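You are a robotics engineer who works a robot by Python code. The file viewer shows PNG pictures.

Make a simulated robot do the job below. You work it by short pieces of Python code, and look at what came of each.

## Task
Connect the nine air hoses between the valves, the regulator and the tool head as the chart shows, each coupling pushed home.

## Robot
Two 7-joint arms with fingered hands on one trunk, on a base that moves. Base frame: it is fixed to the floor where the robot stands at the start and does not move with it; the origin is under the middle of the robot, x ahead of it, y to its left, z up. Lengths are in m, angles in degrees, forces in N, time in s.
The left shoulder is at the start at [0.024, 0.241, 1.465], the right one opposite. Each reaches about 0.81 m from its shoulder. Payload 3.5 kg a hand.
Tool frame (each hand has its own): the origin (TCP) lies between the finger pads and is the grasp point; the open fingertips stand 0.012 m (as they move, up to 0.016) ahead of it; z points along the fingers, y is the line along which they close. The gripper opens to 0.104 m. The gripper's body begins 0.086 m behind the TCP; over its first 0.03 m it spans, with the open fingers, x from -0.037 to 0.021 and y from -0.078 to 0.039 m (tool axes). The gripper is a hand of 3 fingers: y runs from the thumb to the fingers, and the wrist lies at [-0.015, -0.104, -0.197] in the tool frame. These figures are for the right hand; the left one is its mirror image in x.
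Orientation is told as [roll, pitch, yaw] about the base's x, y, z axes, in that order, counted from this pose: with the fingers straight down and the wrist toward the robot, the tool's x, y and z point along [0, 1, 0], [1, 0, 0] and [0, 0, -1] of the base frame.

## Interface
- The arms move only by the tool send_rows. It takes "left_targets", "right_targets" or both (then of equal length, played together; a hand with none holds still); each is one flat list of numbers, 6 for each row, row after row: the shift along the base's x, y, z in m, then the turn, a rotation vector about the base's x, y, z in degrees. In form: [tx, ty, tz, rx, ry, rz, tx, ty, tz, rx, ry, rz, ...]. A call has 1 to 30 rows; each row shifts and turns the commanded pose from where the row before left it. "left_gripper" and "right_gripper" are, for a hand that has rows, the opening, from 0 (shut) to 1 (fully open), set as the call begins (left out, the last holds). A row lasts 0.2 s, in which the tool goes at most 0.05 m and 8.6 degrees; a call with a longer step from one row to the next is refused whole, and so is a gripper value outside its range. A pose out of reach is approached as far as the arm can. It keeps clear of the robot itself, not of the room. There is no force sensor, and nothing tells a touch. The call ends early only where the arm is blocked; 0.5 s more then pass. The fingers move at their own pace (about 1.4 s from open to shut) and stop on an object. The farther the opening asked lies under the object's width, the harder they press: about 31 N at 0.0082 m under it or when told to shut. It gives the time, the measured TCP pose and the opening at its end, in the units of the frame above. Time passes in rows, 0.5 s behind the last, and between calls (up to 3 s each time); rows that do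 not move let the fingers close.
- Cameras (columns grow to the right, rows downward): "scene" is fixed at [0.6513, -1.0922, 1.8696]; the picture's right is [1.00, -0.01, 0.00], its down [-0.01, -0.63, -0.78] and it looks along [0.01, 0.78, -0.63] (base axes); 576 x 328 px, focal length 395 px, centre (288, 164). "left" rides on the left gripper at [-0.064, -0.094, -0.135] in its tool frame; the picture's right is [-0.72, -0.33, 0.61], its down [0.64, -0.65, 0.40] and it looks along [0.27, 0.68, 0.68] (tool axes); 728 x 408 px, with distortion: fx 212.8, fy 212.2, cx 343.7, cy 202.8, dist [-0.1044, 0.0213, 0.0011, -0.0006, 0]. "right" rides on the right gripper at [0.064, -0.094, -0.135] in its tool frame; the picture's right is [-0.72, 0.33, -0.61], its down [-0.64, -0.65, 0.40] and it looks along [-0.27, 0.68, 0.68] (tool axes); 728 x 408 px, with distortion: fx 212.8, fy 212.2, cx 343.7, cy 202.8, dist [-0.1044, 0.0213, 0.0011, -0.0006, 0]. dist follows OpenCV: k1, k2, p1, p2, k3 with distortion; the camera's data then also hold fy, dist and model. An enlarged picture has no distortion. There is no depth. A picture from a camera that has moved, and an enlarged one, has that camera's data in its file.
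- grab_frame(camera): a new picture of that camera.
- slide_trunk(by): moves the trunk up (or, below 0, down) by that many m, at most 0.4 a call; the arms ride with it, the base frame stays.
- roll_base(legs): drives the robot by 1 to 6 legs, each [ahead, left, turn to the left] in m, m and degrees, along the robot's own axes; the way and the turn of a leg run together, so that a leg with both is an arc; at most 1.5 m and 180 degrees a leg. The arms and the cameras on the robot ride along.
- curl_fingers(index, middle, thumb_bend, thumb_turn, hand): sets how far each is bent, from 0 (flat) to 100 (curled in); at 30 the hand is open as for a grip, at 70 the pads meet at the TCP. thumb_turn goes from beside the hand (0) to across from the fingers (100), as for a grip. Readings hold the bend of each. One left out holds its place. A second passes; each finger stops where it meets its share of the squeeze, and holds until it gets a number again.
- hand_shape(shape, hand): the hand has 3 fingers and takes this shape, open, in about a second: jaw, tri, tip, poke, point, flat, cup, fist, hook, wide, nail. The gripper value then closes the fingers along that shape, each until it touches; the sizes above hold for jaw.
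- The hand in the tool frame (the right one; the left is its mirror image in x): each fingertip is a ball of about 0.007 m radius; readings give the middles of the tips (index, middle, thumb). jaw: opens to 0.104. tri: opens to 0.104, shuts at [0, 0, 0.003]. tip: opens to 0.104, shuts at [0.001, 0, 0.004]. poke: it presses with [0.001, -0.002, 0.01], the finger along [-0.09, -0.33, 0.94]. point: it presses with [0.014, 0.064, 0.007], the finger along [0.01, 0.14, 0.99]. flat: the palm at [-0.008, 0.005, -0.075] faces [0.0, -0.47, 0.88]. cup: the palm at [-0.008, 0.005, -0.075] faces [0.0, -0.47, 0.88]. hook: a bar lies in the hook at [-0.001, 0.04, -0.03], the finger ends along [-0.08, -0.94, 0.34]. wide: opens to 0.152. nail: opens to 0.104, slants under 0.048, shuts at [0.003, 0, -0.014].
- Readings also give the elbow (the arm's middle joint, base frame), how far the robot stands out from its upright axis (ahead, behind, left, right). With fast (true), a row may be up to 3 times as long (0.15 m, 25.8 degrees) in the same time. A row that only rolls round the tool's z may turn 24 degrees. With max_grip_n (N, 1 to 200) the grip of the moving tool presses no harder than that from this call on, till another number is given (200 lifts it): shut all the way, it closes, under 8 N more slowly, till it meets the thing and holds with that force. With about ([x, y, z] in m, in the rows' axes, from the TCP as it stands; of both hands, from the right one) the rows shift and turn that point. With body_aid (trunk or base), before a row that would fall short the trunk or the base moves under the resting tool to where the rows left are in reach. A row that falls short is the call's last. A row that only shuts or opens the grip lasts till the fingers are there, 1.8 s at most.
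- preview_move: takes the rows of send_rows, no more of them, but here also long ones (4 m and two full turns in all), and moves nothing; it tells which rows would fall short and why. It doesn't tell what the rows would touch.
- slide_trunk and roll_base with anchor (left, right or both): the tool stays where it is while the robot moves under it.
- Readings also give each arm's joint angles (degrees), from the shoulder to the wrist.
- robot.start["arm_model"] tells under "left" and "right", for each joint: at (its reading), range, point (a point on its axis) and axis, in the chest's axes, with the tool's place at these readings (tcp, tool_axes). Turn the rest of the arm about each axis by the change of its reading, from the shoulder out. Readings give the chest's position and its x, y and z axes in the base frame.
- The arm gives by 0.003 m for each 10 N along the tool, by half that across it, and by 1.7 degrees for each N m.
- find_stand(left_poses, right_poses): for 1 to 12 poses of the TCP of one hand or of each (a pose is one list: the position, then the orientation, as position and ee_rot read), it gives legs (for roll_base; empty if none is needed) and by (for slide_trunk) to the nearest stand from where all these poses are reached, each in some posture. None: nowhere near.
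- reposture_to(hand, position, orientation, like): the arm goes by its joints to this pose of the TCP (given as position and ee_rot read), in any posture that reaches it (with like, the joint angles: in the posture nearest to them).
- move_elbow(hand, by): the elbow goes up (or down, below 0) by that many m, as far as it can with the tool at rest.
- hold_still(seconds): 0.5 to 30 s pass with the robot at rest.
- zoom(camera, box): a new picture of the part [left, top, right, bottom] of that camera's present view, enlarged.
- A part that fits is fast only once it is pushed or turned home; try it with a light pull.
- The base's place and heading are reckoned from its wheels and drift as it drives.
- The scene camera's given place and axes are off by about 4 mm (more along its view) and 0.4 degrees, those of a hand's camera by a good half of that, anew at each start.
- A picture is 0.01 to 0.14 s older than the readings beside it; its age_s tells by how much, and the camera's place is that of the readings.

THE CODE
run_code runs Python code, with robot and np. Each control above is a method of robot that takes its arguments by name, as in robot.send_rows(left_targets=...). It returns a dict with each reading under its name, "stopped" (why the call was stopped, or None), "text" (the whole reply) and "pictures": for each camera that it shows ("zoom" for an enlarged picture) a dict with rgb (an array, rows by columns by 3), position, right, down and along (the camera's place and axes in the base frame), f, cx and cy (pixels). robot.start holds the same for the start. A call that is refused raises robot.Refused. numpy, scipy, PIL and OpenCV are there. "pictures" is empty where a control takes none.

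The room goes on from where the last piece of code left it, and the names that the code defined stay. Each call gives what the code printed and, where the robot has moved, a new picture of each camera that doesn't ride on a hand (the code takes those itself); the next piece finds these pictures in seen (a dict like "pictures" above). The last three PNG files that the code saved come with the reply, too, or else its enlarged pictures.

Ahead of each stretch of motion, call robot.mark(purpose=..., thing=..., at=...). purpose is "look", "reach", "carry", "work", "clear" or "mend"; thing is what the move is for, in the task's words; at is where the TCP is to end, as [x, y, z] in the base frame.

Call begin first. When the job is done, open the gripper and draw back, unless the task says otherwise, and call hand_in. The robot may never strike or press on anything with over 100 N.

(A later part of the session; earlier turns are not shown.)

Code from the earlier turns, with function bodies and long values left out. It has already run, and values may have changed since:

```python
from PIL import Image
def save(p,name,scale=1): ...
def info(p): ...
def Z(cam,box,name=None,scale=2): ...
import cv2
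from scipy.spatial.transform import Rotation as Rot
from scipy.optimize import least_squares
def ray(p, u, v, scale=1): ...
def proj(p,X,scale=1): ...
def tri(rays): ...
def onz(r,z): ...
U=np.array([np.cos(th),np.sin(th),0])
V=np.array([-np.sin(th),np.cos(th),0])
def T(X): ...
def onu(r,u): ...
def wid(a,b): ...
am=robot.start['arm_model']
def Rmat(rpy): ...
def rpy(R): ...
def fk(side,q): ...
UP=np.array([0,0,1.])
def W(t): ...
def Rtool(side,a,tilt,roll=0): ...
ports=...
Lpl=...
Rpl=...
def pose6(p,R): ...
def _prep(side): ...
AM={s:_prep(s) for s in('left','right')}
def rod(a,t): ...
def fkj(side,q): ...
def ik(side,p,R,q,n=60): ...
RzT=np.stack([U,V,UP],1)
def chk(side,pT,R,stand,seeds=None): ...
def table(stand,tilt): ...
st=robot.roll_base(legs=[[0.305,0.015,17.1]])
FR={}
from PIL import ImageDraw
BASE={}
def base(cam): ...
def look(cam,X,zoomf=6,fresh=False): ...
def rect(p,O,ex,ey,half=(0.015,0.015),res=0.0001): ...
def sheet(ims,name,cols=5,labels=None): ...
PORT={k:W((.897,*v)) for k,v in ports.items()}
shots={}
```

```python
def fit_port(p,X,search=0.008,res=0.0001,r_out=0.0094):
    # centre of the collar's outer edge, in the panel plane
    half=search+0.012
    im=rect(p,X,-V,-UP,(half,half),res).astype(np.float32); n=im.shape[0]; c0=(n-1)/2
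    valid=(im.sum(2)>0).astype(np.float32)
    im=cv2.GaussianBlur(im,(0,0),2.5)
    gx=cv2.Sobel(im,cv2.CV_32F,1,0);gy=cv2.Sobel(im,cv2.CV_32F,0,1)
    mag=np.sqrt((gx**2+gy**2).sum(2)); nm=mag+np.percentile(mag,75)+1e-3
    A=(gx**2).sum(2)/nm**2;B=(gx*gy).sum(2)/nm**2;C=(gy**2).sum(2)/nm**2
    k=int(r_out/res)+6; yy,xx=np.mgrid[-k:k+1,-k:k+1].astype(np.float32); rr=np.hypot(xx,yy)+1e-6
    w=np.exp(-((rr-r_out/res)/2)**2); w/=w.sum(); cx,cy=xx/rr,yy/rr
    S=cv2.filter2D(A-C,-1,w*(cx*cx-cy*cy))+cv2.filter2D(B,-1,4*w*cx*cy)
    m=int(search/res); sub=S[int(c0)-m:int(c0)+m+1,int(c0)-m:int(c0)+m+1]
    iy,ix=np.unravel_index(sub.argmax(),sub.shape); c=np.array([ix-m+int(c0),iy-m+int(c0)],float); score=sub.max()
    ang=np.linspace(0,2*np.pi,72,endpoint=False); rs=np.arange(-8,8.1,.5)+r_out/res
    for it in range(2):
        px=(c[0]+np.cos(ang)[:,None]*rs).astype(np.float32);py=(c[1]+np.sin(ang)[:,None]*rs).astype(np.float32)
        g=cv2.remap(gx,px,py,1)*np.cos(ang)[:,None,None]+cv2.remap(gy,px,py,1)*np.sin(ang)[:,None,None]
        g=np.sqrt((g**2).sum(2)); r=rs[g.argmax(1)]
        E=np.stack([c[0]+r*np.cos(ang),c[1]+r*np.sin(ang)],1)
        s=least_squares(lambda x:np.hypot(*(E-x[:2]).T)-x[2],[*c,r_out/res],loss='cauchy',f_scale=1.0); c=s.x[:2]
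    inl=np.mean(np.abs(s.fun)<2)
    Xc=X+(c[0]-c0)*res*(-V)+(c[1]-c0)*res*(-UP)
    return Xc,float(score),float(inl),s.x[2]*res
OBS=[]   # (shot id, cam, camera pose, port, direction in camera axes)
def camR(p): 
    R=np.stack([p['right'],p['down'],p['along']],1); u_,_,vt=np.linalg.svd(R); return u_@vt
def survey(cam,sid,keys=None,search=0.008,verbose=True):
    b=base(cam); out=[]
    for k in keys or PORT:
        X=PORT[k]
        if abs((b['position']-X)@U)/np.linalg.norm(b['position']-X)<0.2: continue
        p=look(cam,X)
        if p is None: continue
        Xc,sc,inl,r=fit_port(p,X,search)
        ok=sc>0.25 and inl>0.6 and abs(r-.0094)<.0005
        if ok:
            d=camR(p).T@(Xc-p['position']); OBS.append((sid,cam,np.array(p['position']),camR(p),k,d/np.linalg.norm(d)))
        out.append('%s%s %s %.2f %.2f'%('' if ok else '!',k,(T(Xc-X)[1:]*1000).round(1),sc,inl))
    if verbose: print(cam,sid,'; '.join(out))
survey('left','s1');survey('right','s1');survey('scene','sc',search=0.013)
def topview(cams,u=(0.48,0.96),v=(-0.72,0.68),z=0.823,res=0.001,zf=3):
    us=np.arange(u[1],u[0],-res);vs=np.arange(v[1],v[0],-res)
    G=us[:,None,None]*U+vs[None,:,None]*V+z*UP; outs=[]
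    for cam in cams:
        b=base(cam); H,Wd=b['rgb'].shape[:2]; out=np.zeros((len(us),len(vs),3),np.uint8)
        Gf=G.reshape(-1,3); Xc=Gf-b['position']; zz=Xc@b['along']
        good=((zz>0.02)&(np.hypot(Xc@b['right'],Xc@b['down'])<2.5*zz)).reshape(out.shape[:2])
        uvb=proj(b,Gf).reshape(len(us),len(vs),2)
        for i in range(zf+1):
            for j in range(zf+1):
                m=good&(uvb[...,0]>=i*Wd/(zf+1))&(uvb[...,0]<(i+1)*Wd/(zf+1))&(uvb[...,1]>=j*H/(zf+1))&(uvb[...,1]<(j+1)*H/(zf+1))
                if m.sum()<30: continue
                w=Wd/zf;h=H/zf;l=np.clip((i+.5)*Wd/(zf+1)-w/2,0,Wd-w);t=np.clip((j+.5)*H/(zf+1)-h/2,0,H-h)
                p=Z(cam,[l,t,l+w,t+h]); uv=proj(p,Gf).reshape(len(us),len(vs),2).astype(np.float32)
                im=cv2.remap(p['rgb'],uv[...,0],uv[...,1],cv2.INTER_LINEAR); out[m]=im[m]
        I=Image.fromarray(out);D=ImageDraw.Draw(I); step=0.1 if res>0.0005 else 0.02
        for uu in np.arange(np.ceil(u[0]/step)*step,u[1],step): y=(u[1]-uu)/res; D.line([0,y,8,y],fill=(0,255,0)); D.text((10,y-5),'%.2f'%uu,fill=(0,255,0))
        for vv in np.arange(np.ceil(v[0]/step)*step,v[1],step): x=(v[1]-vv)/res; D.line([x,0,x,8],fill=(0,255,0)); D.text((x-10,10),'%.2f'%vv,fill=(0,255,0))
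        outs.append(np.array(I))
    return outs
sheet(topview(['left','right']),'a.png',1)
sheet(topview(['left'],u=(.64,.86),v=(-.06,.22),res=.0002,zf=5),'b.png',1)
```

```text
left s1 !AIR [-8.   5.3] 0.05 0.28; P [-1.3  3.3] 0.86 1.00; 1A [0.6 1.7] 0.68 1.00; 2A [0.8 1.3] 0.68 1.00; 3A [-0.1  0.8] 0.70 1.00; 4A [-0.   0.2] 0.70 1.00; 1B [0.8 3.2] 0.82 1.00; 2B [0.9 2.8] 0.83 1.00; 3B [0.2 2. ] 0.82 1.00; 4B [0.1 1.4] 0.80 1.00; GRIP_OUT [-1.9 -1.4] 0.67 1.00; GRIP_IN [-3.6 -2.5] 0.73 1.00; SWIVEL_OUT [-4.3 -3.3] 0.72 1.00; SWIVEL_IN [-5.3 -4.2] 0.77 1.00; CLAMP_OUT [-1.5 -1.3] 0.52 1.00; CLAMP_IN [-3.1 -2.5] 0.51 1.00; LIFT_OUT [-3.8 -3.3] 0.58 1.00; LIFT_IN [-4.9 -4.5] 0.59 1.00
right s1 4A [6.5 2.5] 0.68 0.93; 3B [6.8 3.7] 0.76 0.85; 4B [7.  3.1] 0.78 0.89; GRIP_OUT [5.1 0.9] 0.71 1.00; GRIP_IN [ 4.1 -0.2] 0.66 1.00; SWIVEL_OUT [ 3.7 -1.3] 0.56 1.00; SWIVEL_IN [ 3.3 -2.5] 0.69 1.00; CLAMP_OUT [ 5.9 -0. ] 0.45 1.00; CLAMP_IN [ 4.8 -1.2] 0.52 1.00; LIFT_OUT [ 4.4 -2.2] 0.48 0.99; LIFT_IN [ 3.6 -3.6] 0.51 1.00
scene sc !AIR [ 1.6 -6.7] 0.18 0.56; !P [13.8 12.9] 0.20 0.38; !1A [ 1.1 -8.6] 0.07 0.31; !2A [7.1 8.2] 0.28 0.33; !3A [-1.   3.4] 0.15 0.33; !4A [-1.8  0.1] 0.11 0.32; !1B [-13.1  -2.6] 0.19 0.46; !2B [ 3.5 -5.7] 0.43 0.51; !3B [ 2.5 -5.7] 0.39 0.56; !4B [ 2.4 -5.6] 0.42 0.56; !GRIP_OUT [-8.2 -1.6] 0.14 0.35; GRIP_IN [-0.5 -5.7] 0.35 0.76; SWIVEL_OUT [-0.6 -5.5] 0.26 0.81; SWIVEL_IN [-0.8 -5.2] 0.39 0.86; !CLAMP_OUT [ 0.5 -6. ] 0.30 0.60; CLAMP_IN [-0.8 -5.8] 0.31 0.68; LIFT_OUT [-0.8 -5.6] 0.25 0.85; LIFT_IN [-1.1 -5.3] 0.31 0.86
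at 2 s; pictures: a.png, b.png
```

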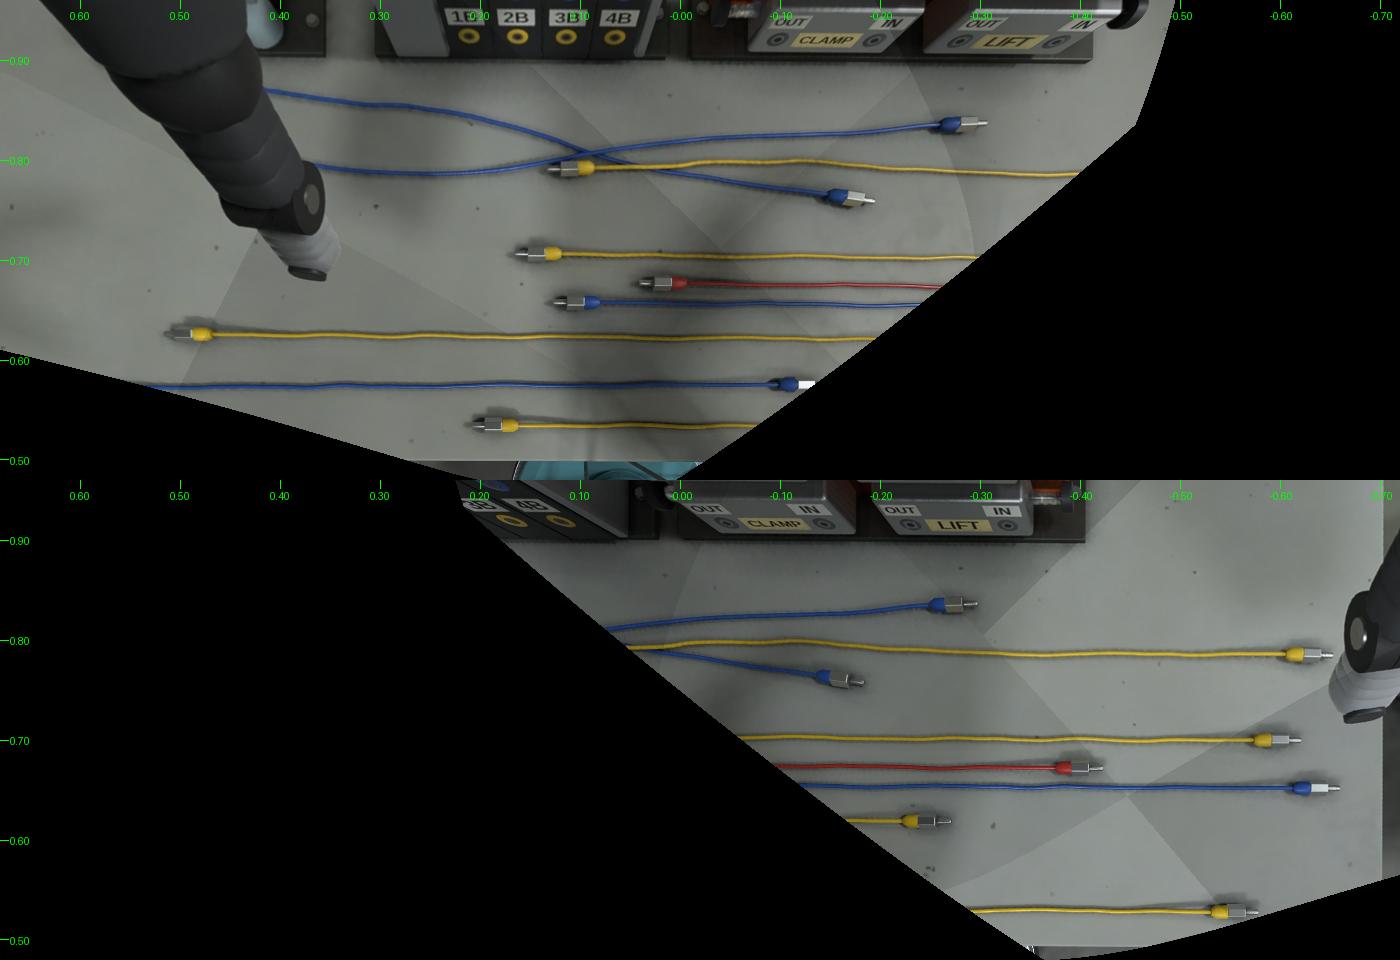

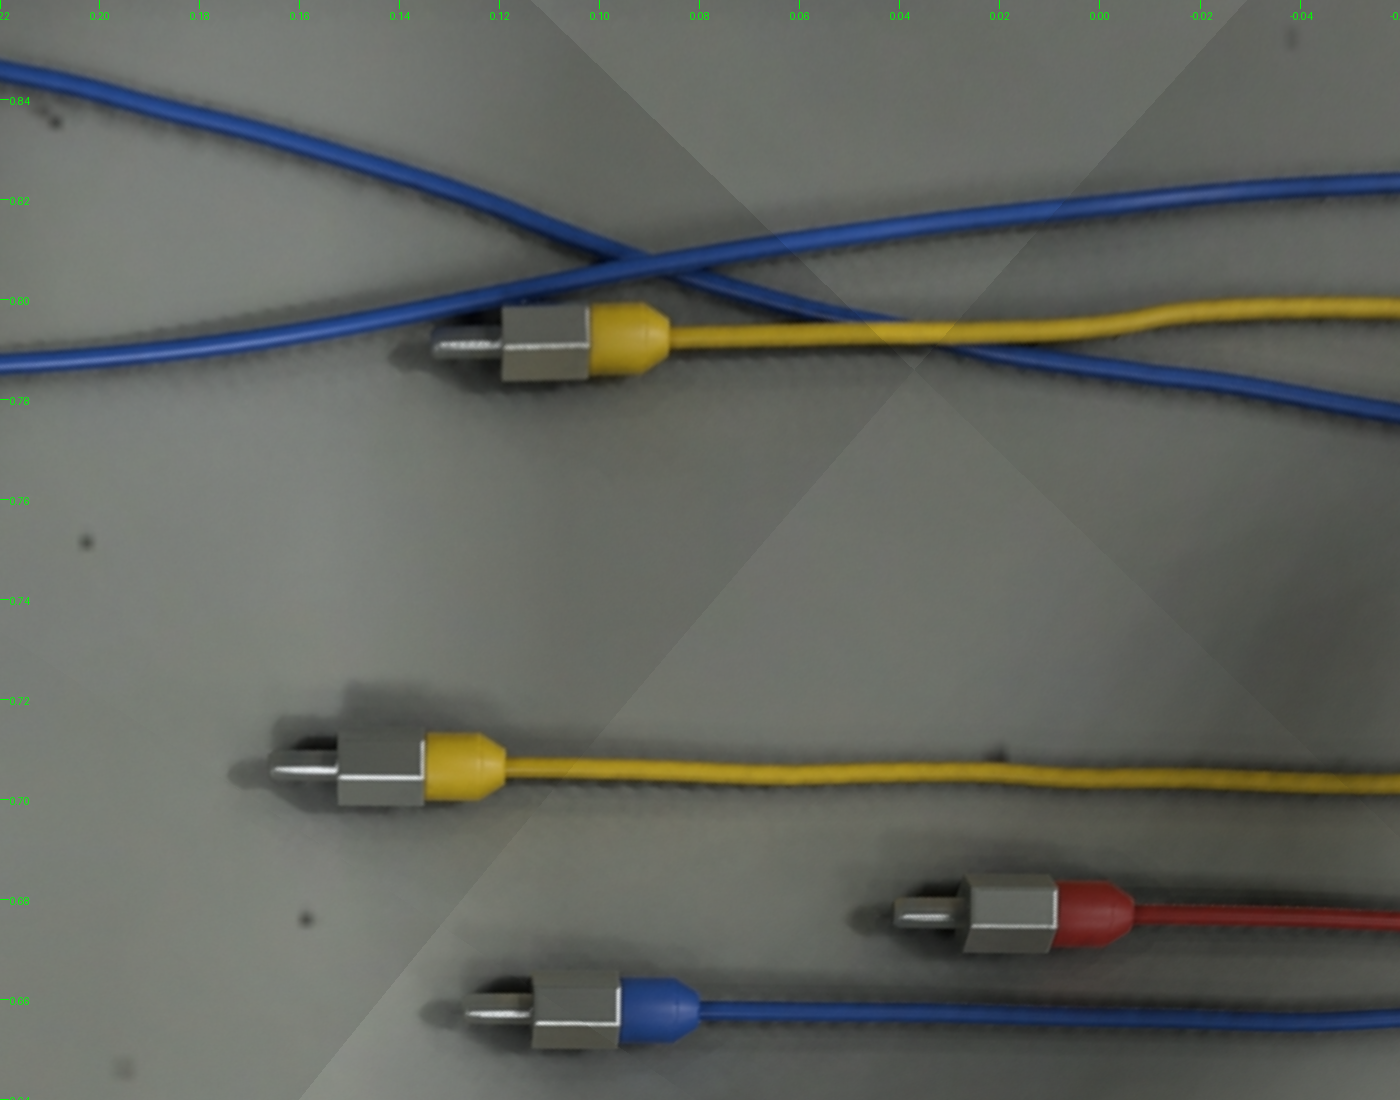

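```python
robot.mark(purpose='reach',thing='blue hose coupling',at=[0.83,-0.27,1.03])
st=robot.slide_trunk(by=-0.19)
st=robot.hand_shape(shape='tip',hand='right'); print(st['text'])
survey('left','s2');survey('right','s2')
save(BASE['left'],'a.png',2); save(BASE['right'],'b.png',2)
Z('scene',[290,150,410,230],'c.png',2.5)
```

```text
time_s: 6.2
left_position: [0.5893, 0.3959, 0.9903]
left_ee_rot: [0.0, 0.0, 17.4]
left_finger_gap: 0.1036
left_shape: jaw
left_bend: [30.0, 30.0, 30.0, 97.0]
left_fingertips: [[-0.0058, 0.0576, 0.0024], [0.0115, 0.0585, 0.0042], [0.0008, -0.0589, 0.0027]]
left_joint angles: [9.4, 20.3, -7.4, 141.2, 13.4, -105.4, 21.0]
left_elbow: [0.2855, 0.4124, 0.9917]
right_position: [0.83, -0.2719, 1.0291]
right_ee_rot: [0.0, 0.1, 17.4]
right_finger_gap: 0.0987
right_shape: tip
right_bend: [31.0, 92.0, 30.0, 97.0]
right_fingertips: [[-0.0003, 0.0582, 0.0027], [-0.0082, -0.0028, -0.044], [0.0006, -0.0595, 0.0022]]
right_joint angles: [1.4, 51.2, 26.3, 113.6, 55.5, -84.6, 3.3]
right_elbow: [0.4979, -0.3814, 1.0931]
trunk travel left (down, up): [-0.369, 0.385]
robot x, y, heading: [0.2908, 0.0563, 17.4]
stands out: [0.482, 0.24, 0.403, 0.562]
chest position: [0.3172, 0.0666, 1.2754]
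chest axes: [[0.9512, 0.2985, -0.0784], [-0.2995, 0.9541, 0.0], [0.0748, 0.0235, 0.9969]]
left s2 !AIR [ 5.9 -0.6] 0.15 0.39; !P [-4.9  2.9] 0.18 0.28; 1A [0.5 0.8] 0.84 1.00; 2A [0.7 0.3] 0.85 1.00; 3A [-0.2  0. ] 0.87 1.00; 4A [-0.1 -0.4] 0.87 1.00; 1B [0.8 2. ] 0.89 1.00; 2B [1.  1.7] 0.89 1.00; 3B [0.1 1.3] 0.90 1.00; 4B [0.2 0.9] 0.90 1.00; GRIP_OUT [-2.  -1.6] 0.76 1.00; CLAMP_OUT [-1.4 -1.4] 0.74 1.00; CLAMP_IN [-2.7 -2.1] 0.81 1.00
right s2 GRIP_IN [4.4 0. ] 0.77 1.00; SWIVEL_OUT [ 3.9 -0.6] 0.67 1.00; SWIVEL_IN [ 3.2 -1.4] 0.71 1.00; CLAMP_OUT [ 6.6 -0. ] 0.73 1.00; CLAMP_IN [ 5.2 -1. ] 0.73 1.00; LIFT_OUT [ 4.6 -1.5] 0.69 1.00; LIFT_IN [ 3.9 -2.5] 0.74 1.00
at 6 s; pictures: scene, a.png, b.png, c.png
```

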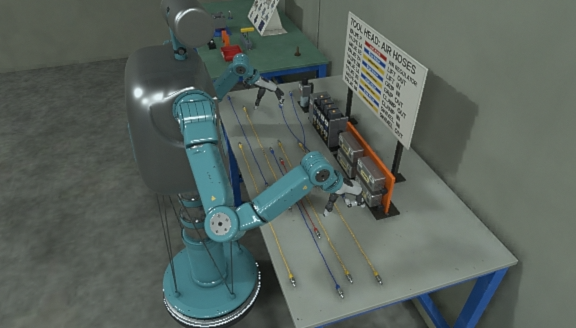

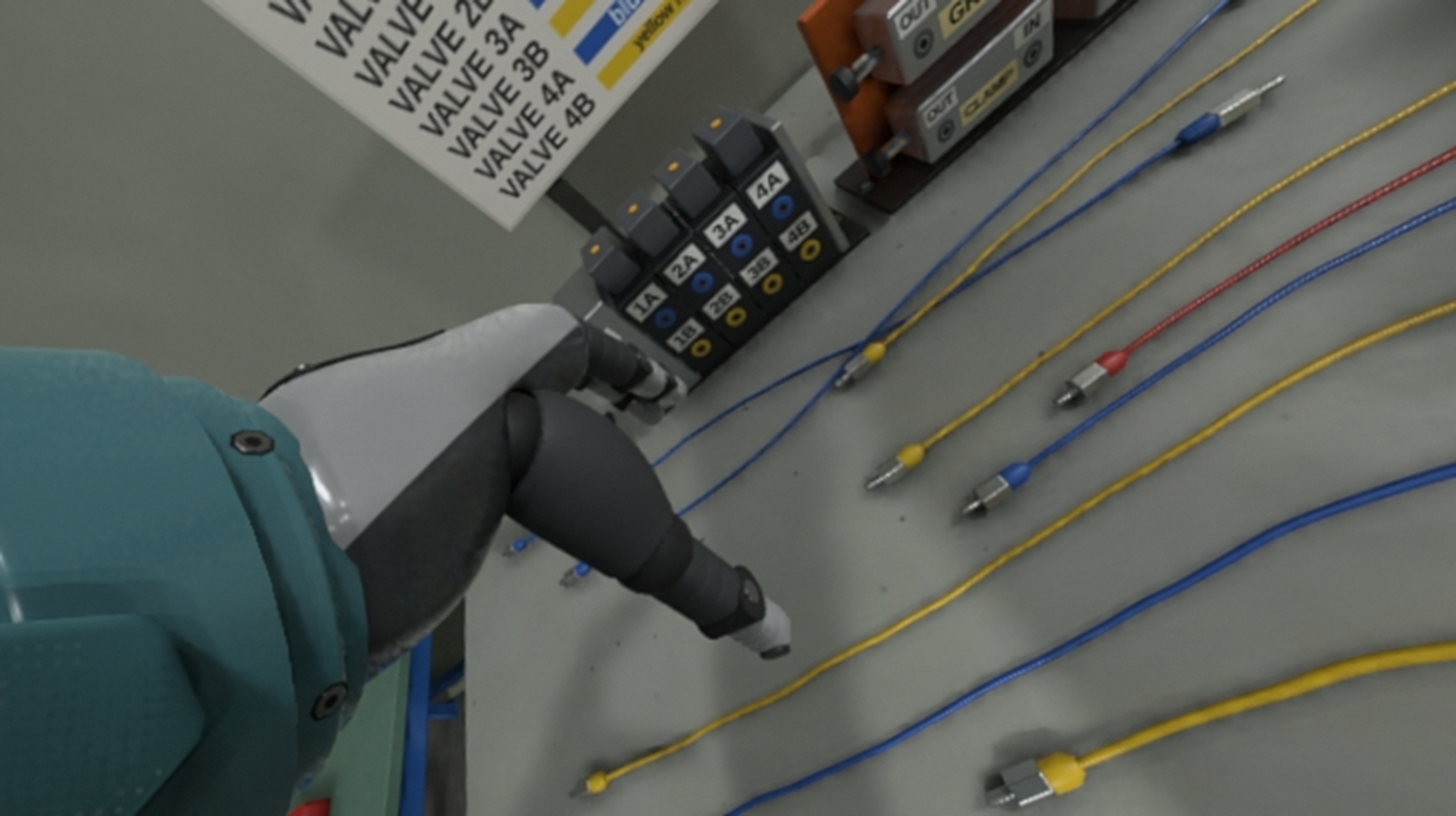

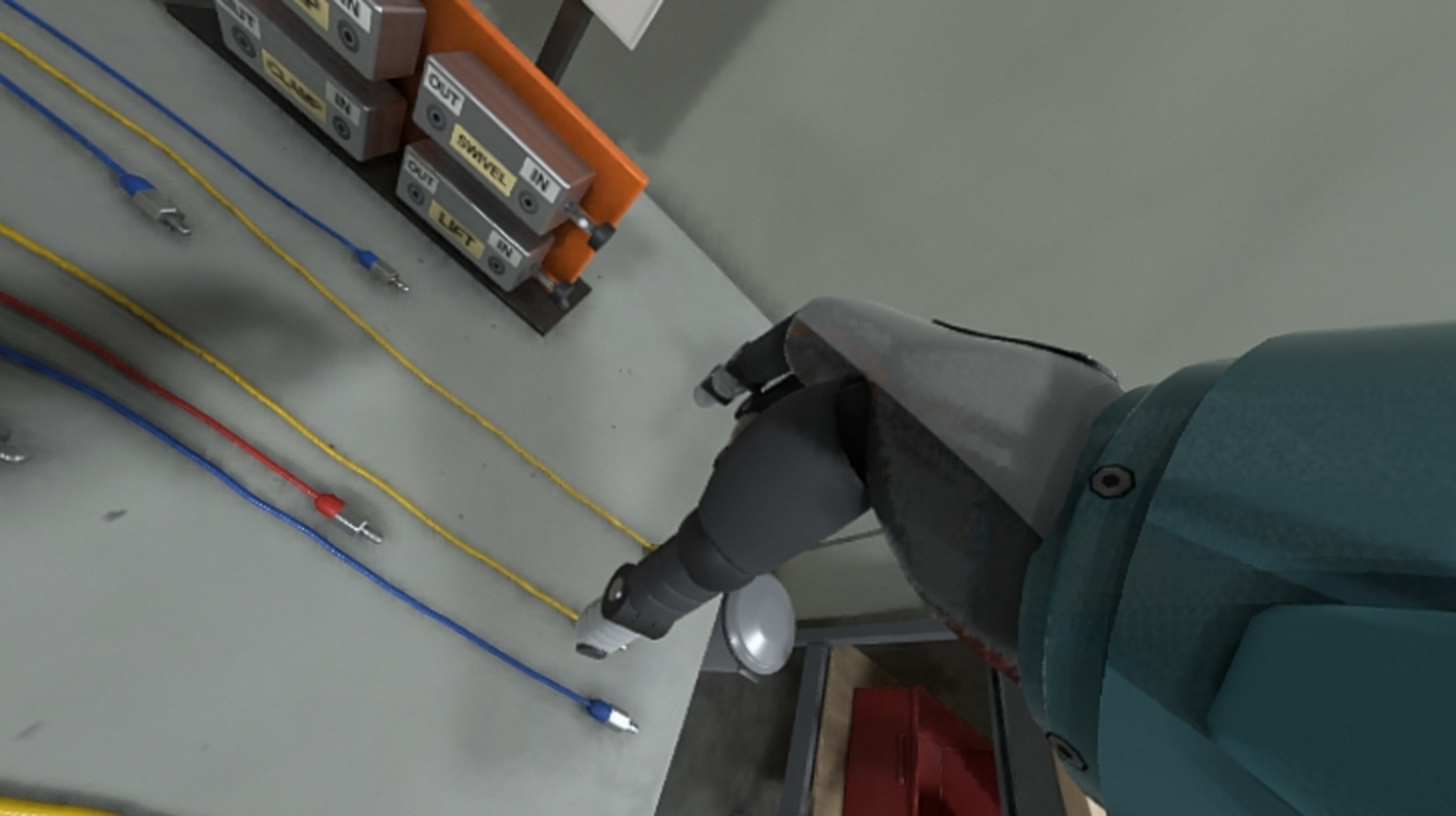

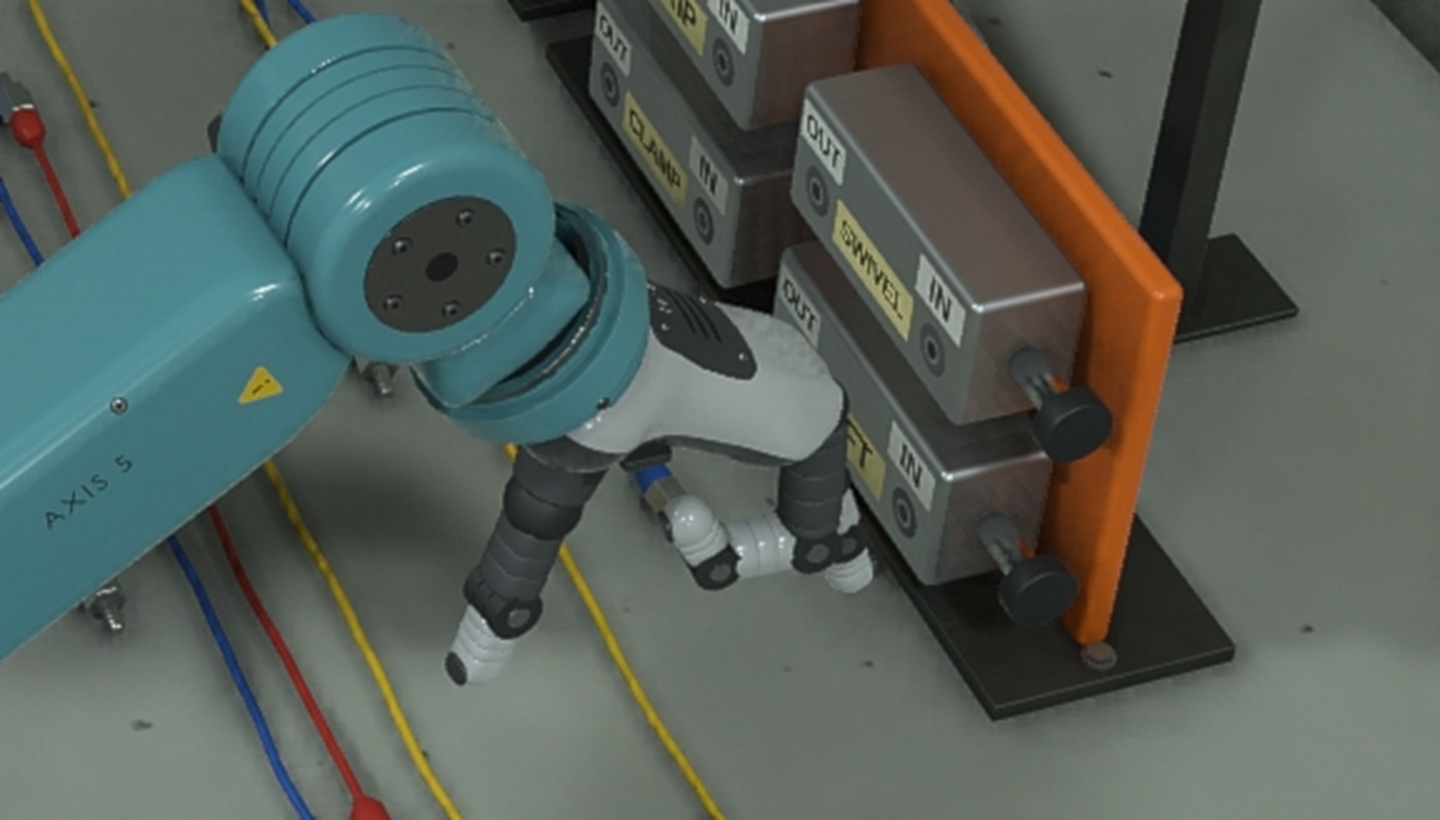

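```python
KEYS=[k for k in ports]
MOUNT={'left':np.zeros(6),'right':np.zeros(6),'scene':np.zeros(6)}
def corr_pose(cam,pos,R,m=None):
    m=MOUNT[cam] if m is None else m
    return pos+R@m[:3], R@Rot.from_rotvec(m[3:]).as_matrix()
def bundle(sig_p=0.0004,sig_r=0.0012,skip=(),verbose=True):
    O=[o for o in OBS if o[0] not in skip]
    sh=sorted({(o[0],o[1]) for o in O if o[1]!='scene'}); si={s:i for i,s in enumerate(sh)}
    nk=len(KEYS); ki={k:i for i,k in enumerate(KEYS)}
    pos=np.array([o[2] for o in O]);Rs=np.array([o[3] for o in O]);D=np.array([o[5] for o in O])
    ci=np.array([('left','right','scene').index(o[1]) for o in O]); kk=np.array([ki[o[4]] for o in O]); ss=np.array([si.get((o[0],o[1]),len(sh)) for o in O])
    nom=np.array([ports[k] for k in KEYS])
    rows=[[ki[k] for k in g] for g in(('1A','2A','3A','4A'),('1B','2B','3B','4B','CLAMP_OUT','CLAMP_IN','LIFT_OUT','LIFT_IN'),('GRIP_OUT','GRIP_IN','SWIVEL_OUT','SWIVEL_IN'))]
    def unpack(x):
        u0,yaw,uair=x[:3]; vz=nom+x[3:3+2*nk].reshape(nk,2); M=x[3+2*nk:21+2*nk].reshape(3,6); Sn=np.vstack([x[21+2*nk:].reshape(-1,6),np.zeros(6)])
        X=np.array([W((.897+u0+(uair if KEYS[i]=='AIR' else 0)-yaw*vz[i,0],vz[i,0],vz[i,1])) for i in range(nk)]); return X,vz,M,Sn
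    def res(x):
        X,vz,M,Sn=unpack(x); m=M[ci]+Sn[ss]
        c=pos+np.einsum('nij,nj->ni',Rs,m[:,:3]); d=np.einsum('nij,nj->ni',Rs,Rot.from_rotvec(m[:,3:]).apply(D))
        w=X[kk]-c; dist=np.linalg.norm(w,axis=1); e=np.cross(w,d)/(0.00005+0.0002*dist)[:,None]
        pr=[(M[:2]/np.array([.002]*3+[.004]*3)).ravel(),M[2]/np.array([.01]*3+[.01]*3),(Sn[:-1]/np.array([sig_p]*3+[sig_r]*3)).ravel(),x[:3]/np.array([.01,.02,.005]),x[3:3+2*nk]/.01]
        for g in rows: pr.append((vz[g,1]-vz[g,1].mean())/.0001)
        return np.concatenate([e.ravel()]+pr)
    s=least_squares(res,np.zeros(21+2*nk+6*len(sh)),loss='soft_l1',f_scale=2.5,x_scale=.001)
    X,vz,M,Sn=unpack(s.x); C=np.linalg.inv(s.jac.T@s.jac); sd=np.sqrt(np.diag(C))
    for i,k in enumerate(KEYS): PORT[k]=X[i]
    for i,c in enumerate(('left','right','scene')): MOUNT[c]=M[i]
    global NORM
    NORM=U*np.cos(s.x[1])+V*np.sin(s.x[1])
    if verbose:
        print('rms',np.sqrt(np.mean(s.fun[:3*len(O)]**2)*1.5).round(2),'u0,yaw',s.x[:2],sd[:2])
        for i,c in enumerate(('left','right','scene')): print(c,(M[i,:3]*1000).round(2),np.degrees(M[i,3:]).round(3),'sd',(sd[3+2*nk+6*i:6+2*nk+6*i]*1000).round(2))
        if verbose>1:
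            for k in KEYS: print(k,T(PORT[k]),end='; ')
            print()
            for sname,i in si.items(): print(sname,(Sn[i,:3]*1000).round(2),np.degrees(Sn[i,3:]).round(3))
    return {sname:Sn[i] for sname,i in si.items()}
SN=bundle(verbose=2)
```

```text
rms 0.36 u0,yaw [ 0.0003 -0.0067] [0.0017 0.0027]
left [-1.87  0.73 -1.37] [-0.065  0.132 -0.154] sd [1.54 1.47 1.59]
right [0.34 1.   2.27] [-0.107  0.272 -0.114] sd [1.47 1.5  1.62]
scene [-3.45 -0.09  2.54] [0.175 0.153 0.314] sd [5.22 4.7  4.95]
AIR [0.9001 0.411  0.913 ]; P [0.899  0.257  0.9132]; 1A [0.8987 0.2073 0.9135]; 2A [0.8984 0.162  0.9134]; 3A [0.8981 0.1168 0.9135]; 4A [0.8978 0.0716 0.9135]; 1B [0.8987 0.2074 0.8591]; 2B [0.8984 0.1621 0.8592]; 3B [0.8981 0.1169 0.8592]; 4B [0.8978 0.0716 0.8592]; GRIP_OUT [ 0.8967 -0.0802  0.937 ]; GRIP_IN [ 0.8961 -0.1702  0.9371]; SWIVEL_OUT [ 0.8956 -0.2501  0.9371]; SWIVEL_IN [ 0.895  -0.3399  0.9371]; CLAMP_OUT [ 0.8967 -0.08    0.859 ]; CLAMP_IN [ 0.8961 -0.17    0.8591]; LIFT_OUT [ 0.8956 -0.2499  0.8592]; LIFT_IN [ 0.895  -0.3398  0.8592]; 
('s1', 'left') [-0.12 -0.08 -0.02] [ 0.004 -0.042  0.024]
('s1', 'right') [-0.39 -0.03  0.14] [-0.004 -0.018 -0.044]
('s2', 'left') [ 0.05  0.11 -0.04] [-0.01   0.055 -0.038]
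('s2', 'right') [ 0.41  0.07 -0.06] [-0.006  0.041  0.033]
at 6 s; pictures: none, as the robot has not moved
```

```python
from scipy.interpolate import PchipInterpolator
from scipy.spatial.transform import Slerp
def meas(side,s=None):
    s=s or st; return np.array(s[side+'_position'],float),Rmat(s[side+'_ee_rot'])
CMD={s:meas(s) for s in('left','right')}
def path(p0,R0_,wps,vmax,wmax):
    Ps=[p0]+[np.array(w[0],float) for w in wps]; Rs=[R0_]
    for w in wps: Rs.append(Rs[-1] if w[1] is None else w[1])
    Ps=np.array(Ps); RR=Rot.from_matrix(np.array(Rs))
    seg=[max(np.linalg.norm(Ps[i+1]-Ps[i])/vmax,np.degrees((RR[i+1]*RR[i].inv()).magnitude())/wmax,1e-3) for i in range(len(wps))]
    t=np.r_[0,np.cumsum(seg)]
    f=PchipInterpolator(t,Ps) if len(wps)>1 else (lambda x:Ps[0]+np.outer(x/t[-1],Ps[1]-Ps[0]))
    return t[-1],f,Slerp(t,RR)
def mkrows(side,pth,n):
    Tt,f,sl=pth; s=np.arange(n+1)/n
    if n>=4: s=0.6*s+0.4*(0.5-0.5*np.cos(np.pi*s))
    tt=np.clip(s*Tt,0,Tt); P=f(tt);RR=sl(tt)
    return np.hstack([np.diff(P,axis=0),np.degrees((RR[1:]*RR[:-1].inv()).as_rotvec())]),P[-1],RR[-1].as_matrix()
def plan(left=None,right=None,vmax=0.04,wmax=7.0,nmin=1):
    pth={s:path(*CMD[s],w,vmax,wmax) for s,w in(('left',left),('right',right)) if w}
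    n=max(nmin,int(np.ceil(max(p[0] for p in pth.values())-1e-6)))
    while True:
        out={s:mkrows(s,p,n) for s,p in pth.items()}
        if all(np.linalg.norm(o[0][:,:3],axis=1).max()<.0495 and np.linalg.norm(o[0][:,3:],axis=1).max()<8.5 for o in out.values()): return out
        n+=1
def status(sides=('left','right')):
    for s in sides:
        p,R=meas(s); e=(p-CMD[s][0]); er=np.degrees(Rot.from_matrix(R@CMD[s][1].T).as_rotvec())
        ft=np.array(st[s+'_fingertips'])
        print(s[0],'T',T(p),'err mm',(T(e)*1000).round(1),'deg',T(er).round(2),'gap',st[s+'_finger_gap'],'idx',(ft[0]*1000).round(1),'thb',(ft[2]*1000).round(1),'elb',T(st[s+'_elbow']).round(2),'q',np.round(st[s+'_joint angles']).astype(int))
def move(left=None,right=None,gl=None,gr=None,vmax=0.04,wmax=7.0,nmin=1,preview=False,quiet=False,**kw):
    global st
    out=plan(left,right,vmax,wmax,nmin)
    a={s+'_targets':[float(x) for x in o[0].ravel()] for s,o in out.items()}
    if preview:
        r=robot.preview_move(**a); print(len(next(iter(out.values()))[0]),'rows;',r['text']); return r
    if gl is not None: a['left_gripper']=float(gl)
    if gr is not None: a['right_gripper']=float(gr)
    st=robot.send_rows(**a,**kw); BASE.clear()
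    for s,o in out.items(): CMD[s]=(o[1],o[2])
    if st['stopped']: print('STOPPED',st['stopped'])
    if not quiet: status(out.keys())
    return st
TILT=30
wl=[(W((.791,.11,.92)),Rtool('left',V,TILT))]
wr=[(W((.825,-.277,.90)),Rtool('right',-V,TILT))]
move(wl,wr,preview=True)
```

```text
8 rows; every row is in reach
left fingertips at the last pose, as now bent (base frame): [[0.778, 0.353, 0.914], [0.774, 0.368, 0.922], [0.664, 0.323, 0.918]]
right fingertips at the last pose, as now bent (base frame): [[0.925, -0.006, 0.897], [0.862, -0.009, 0.943], [0.813, -0.04, 0.898]]
at 6 s; pictures: scene
```

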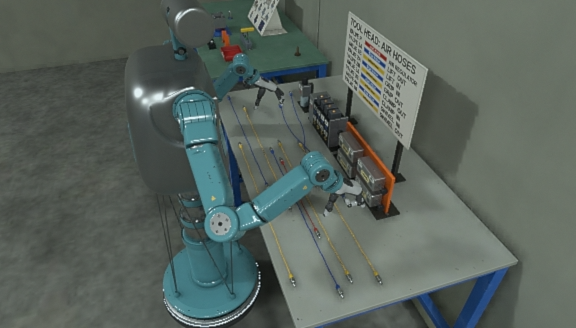

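```python
wr=[(W((.828,-.277,.885)),Rtool('right',-V,TILT))]
robot.mark(purpose='reach',thing='blue hose coupling',at=list(W((.835,-.277,.83))))
move(right=wr,gr=0.33)
survey('right','s3'); SN=bundle()
save(BASE['right'],'a.png',2)
p=look('right',W((.835,-.277,.828)),5); save(p,'b.png',2)
Z('scene',[290,150,410,230],'c.png',2.5)
print(st['right_fingertips'],st['right_bend'])
```

```text
r T [ 0.83   -0.2766  0.8851] err mm [2.  0.4 0.1] deg [-0.2 -0.2  0.2] gap 0.0348 idx [-0.8 24.8  3.4] thb [ -0.2 -25.8   3.7] elb [ 0.5  -0.35  1.03] q [ 32  19 -38  93 -12 -86  24]
right s3 GRIP_IN [ 3.2 -1.3] 0.68 0.79; !SWIVEL_OUT [7.3 5.8] 0.22 0.38; !SWIVEL_IN [ 6.  -3.5] 0.10 0.32; CLAMP_IN [ 3.5 -2.2] 0.79 1.00; LIFT_OUT [ 2.6 -2.5] 0.82 1.00; LIFT_IN [ 2.  -2.9] 0.62 0.76
rms 0.35 u0,yaw [ 0.0003 -0.0051] [0.0016 0.0024]
left [-1.23  1.08 -1.32] [-0.132  0.124 -0.209] sd [1.43 1.35 1.46]
right [1.08 1.52 3.19] [-0.068  0.236 -0.173] sd [1.14 1.32 1.36]
scene [-2.23  0.54  0.21] [0.153 0.106 0.255] sd [5.12 4.57 4.15]
[[-0.0008, 0.0248, 0.0034], [-0.009, -0.0041, -0.0467], [-0.0002, -0.0258, 0.0037]] [57.0, 93.0, 57.0, 100.0]
at 8 s; pictures: scene, a.png, b.png, c.png
```

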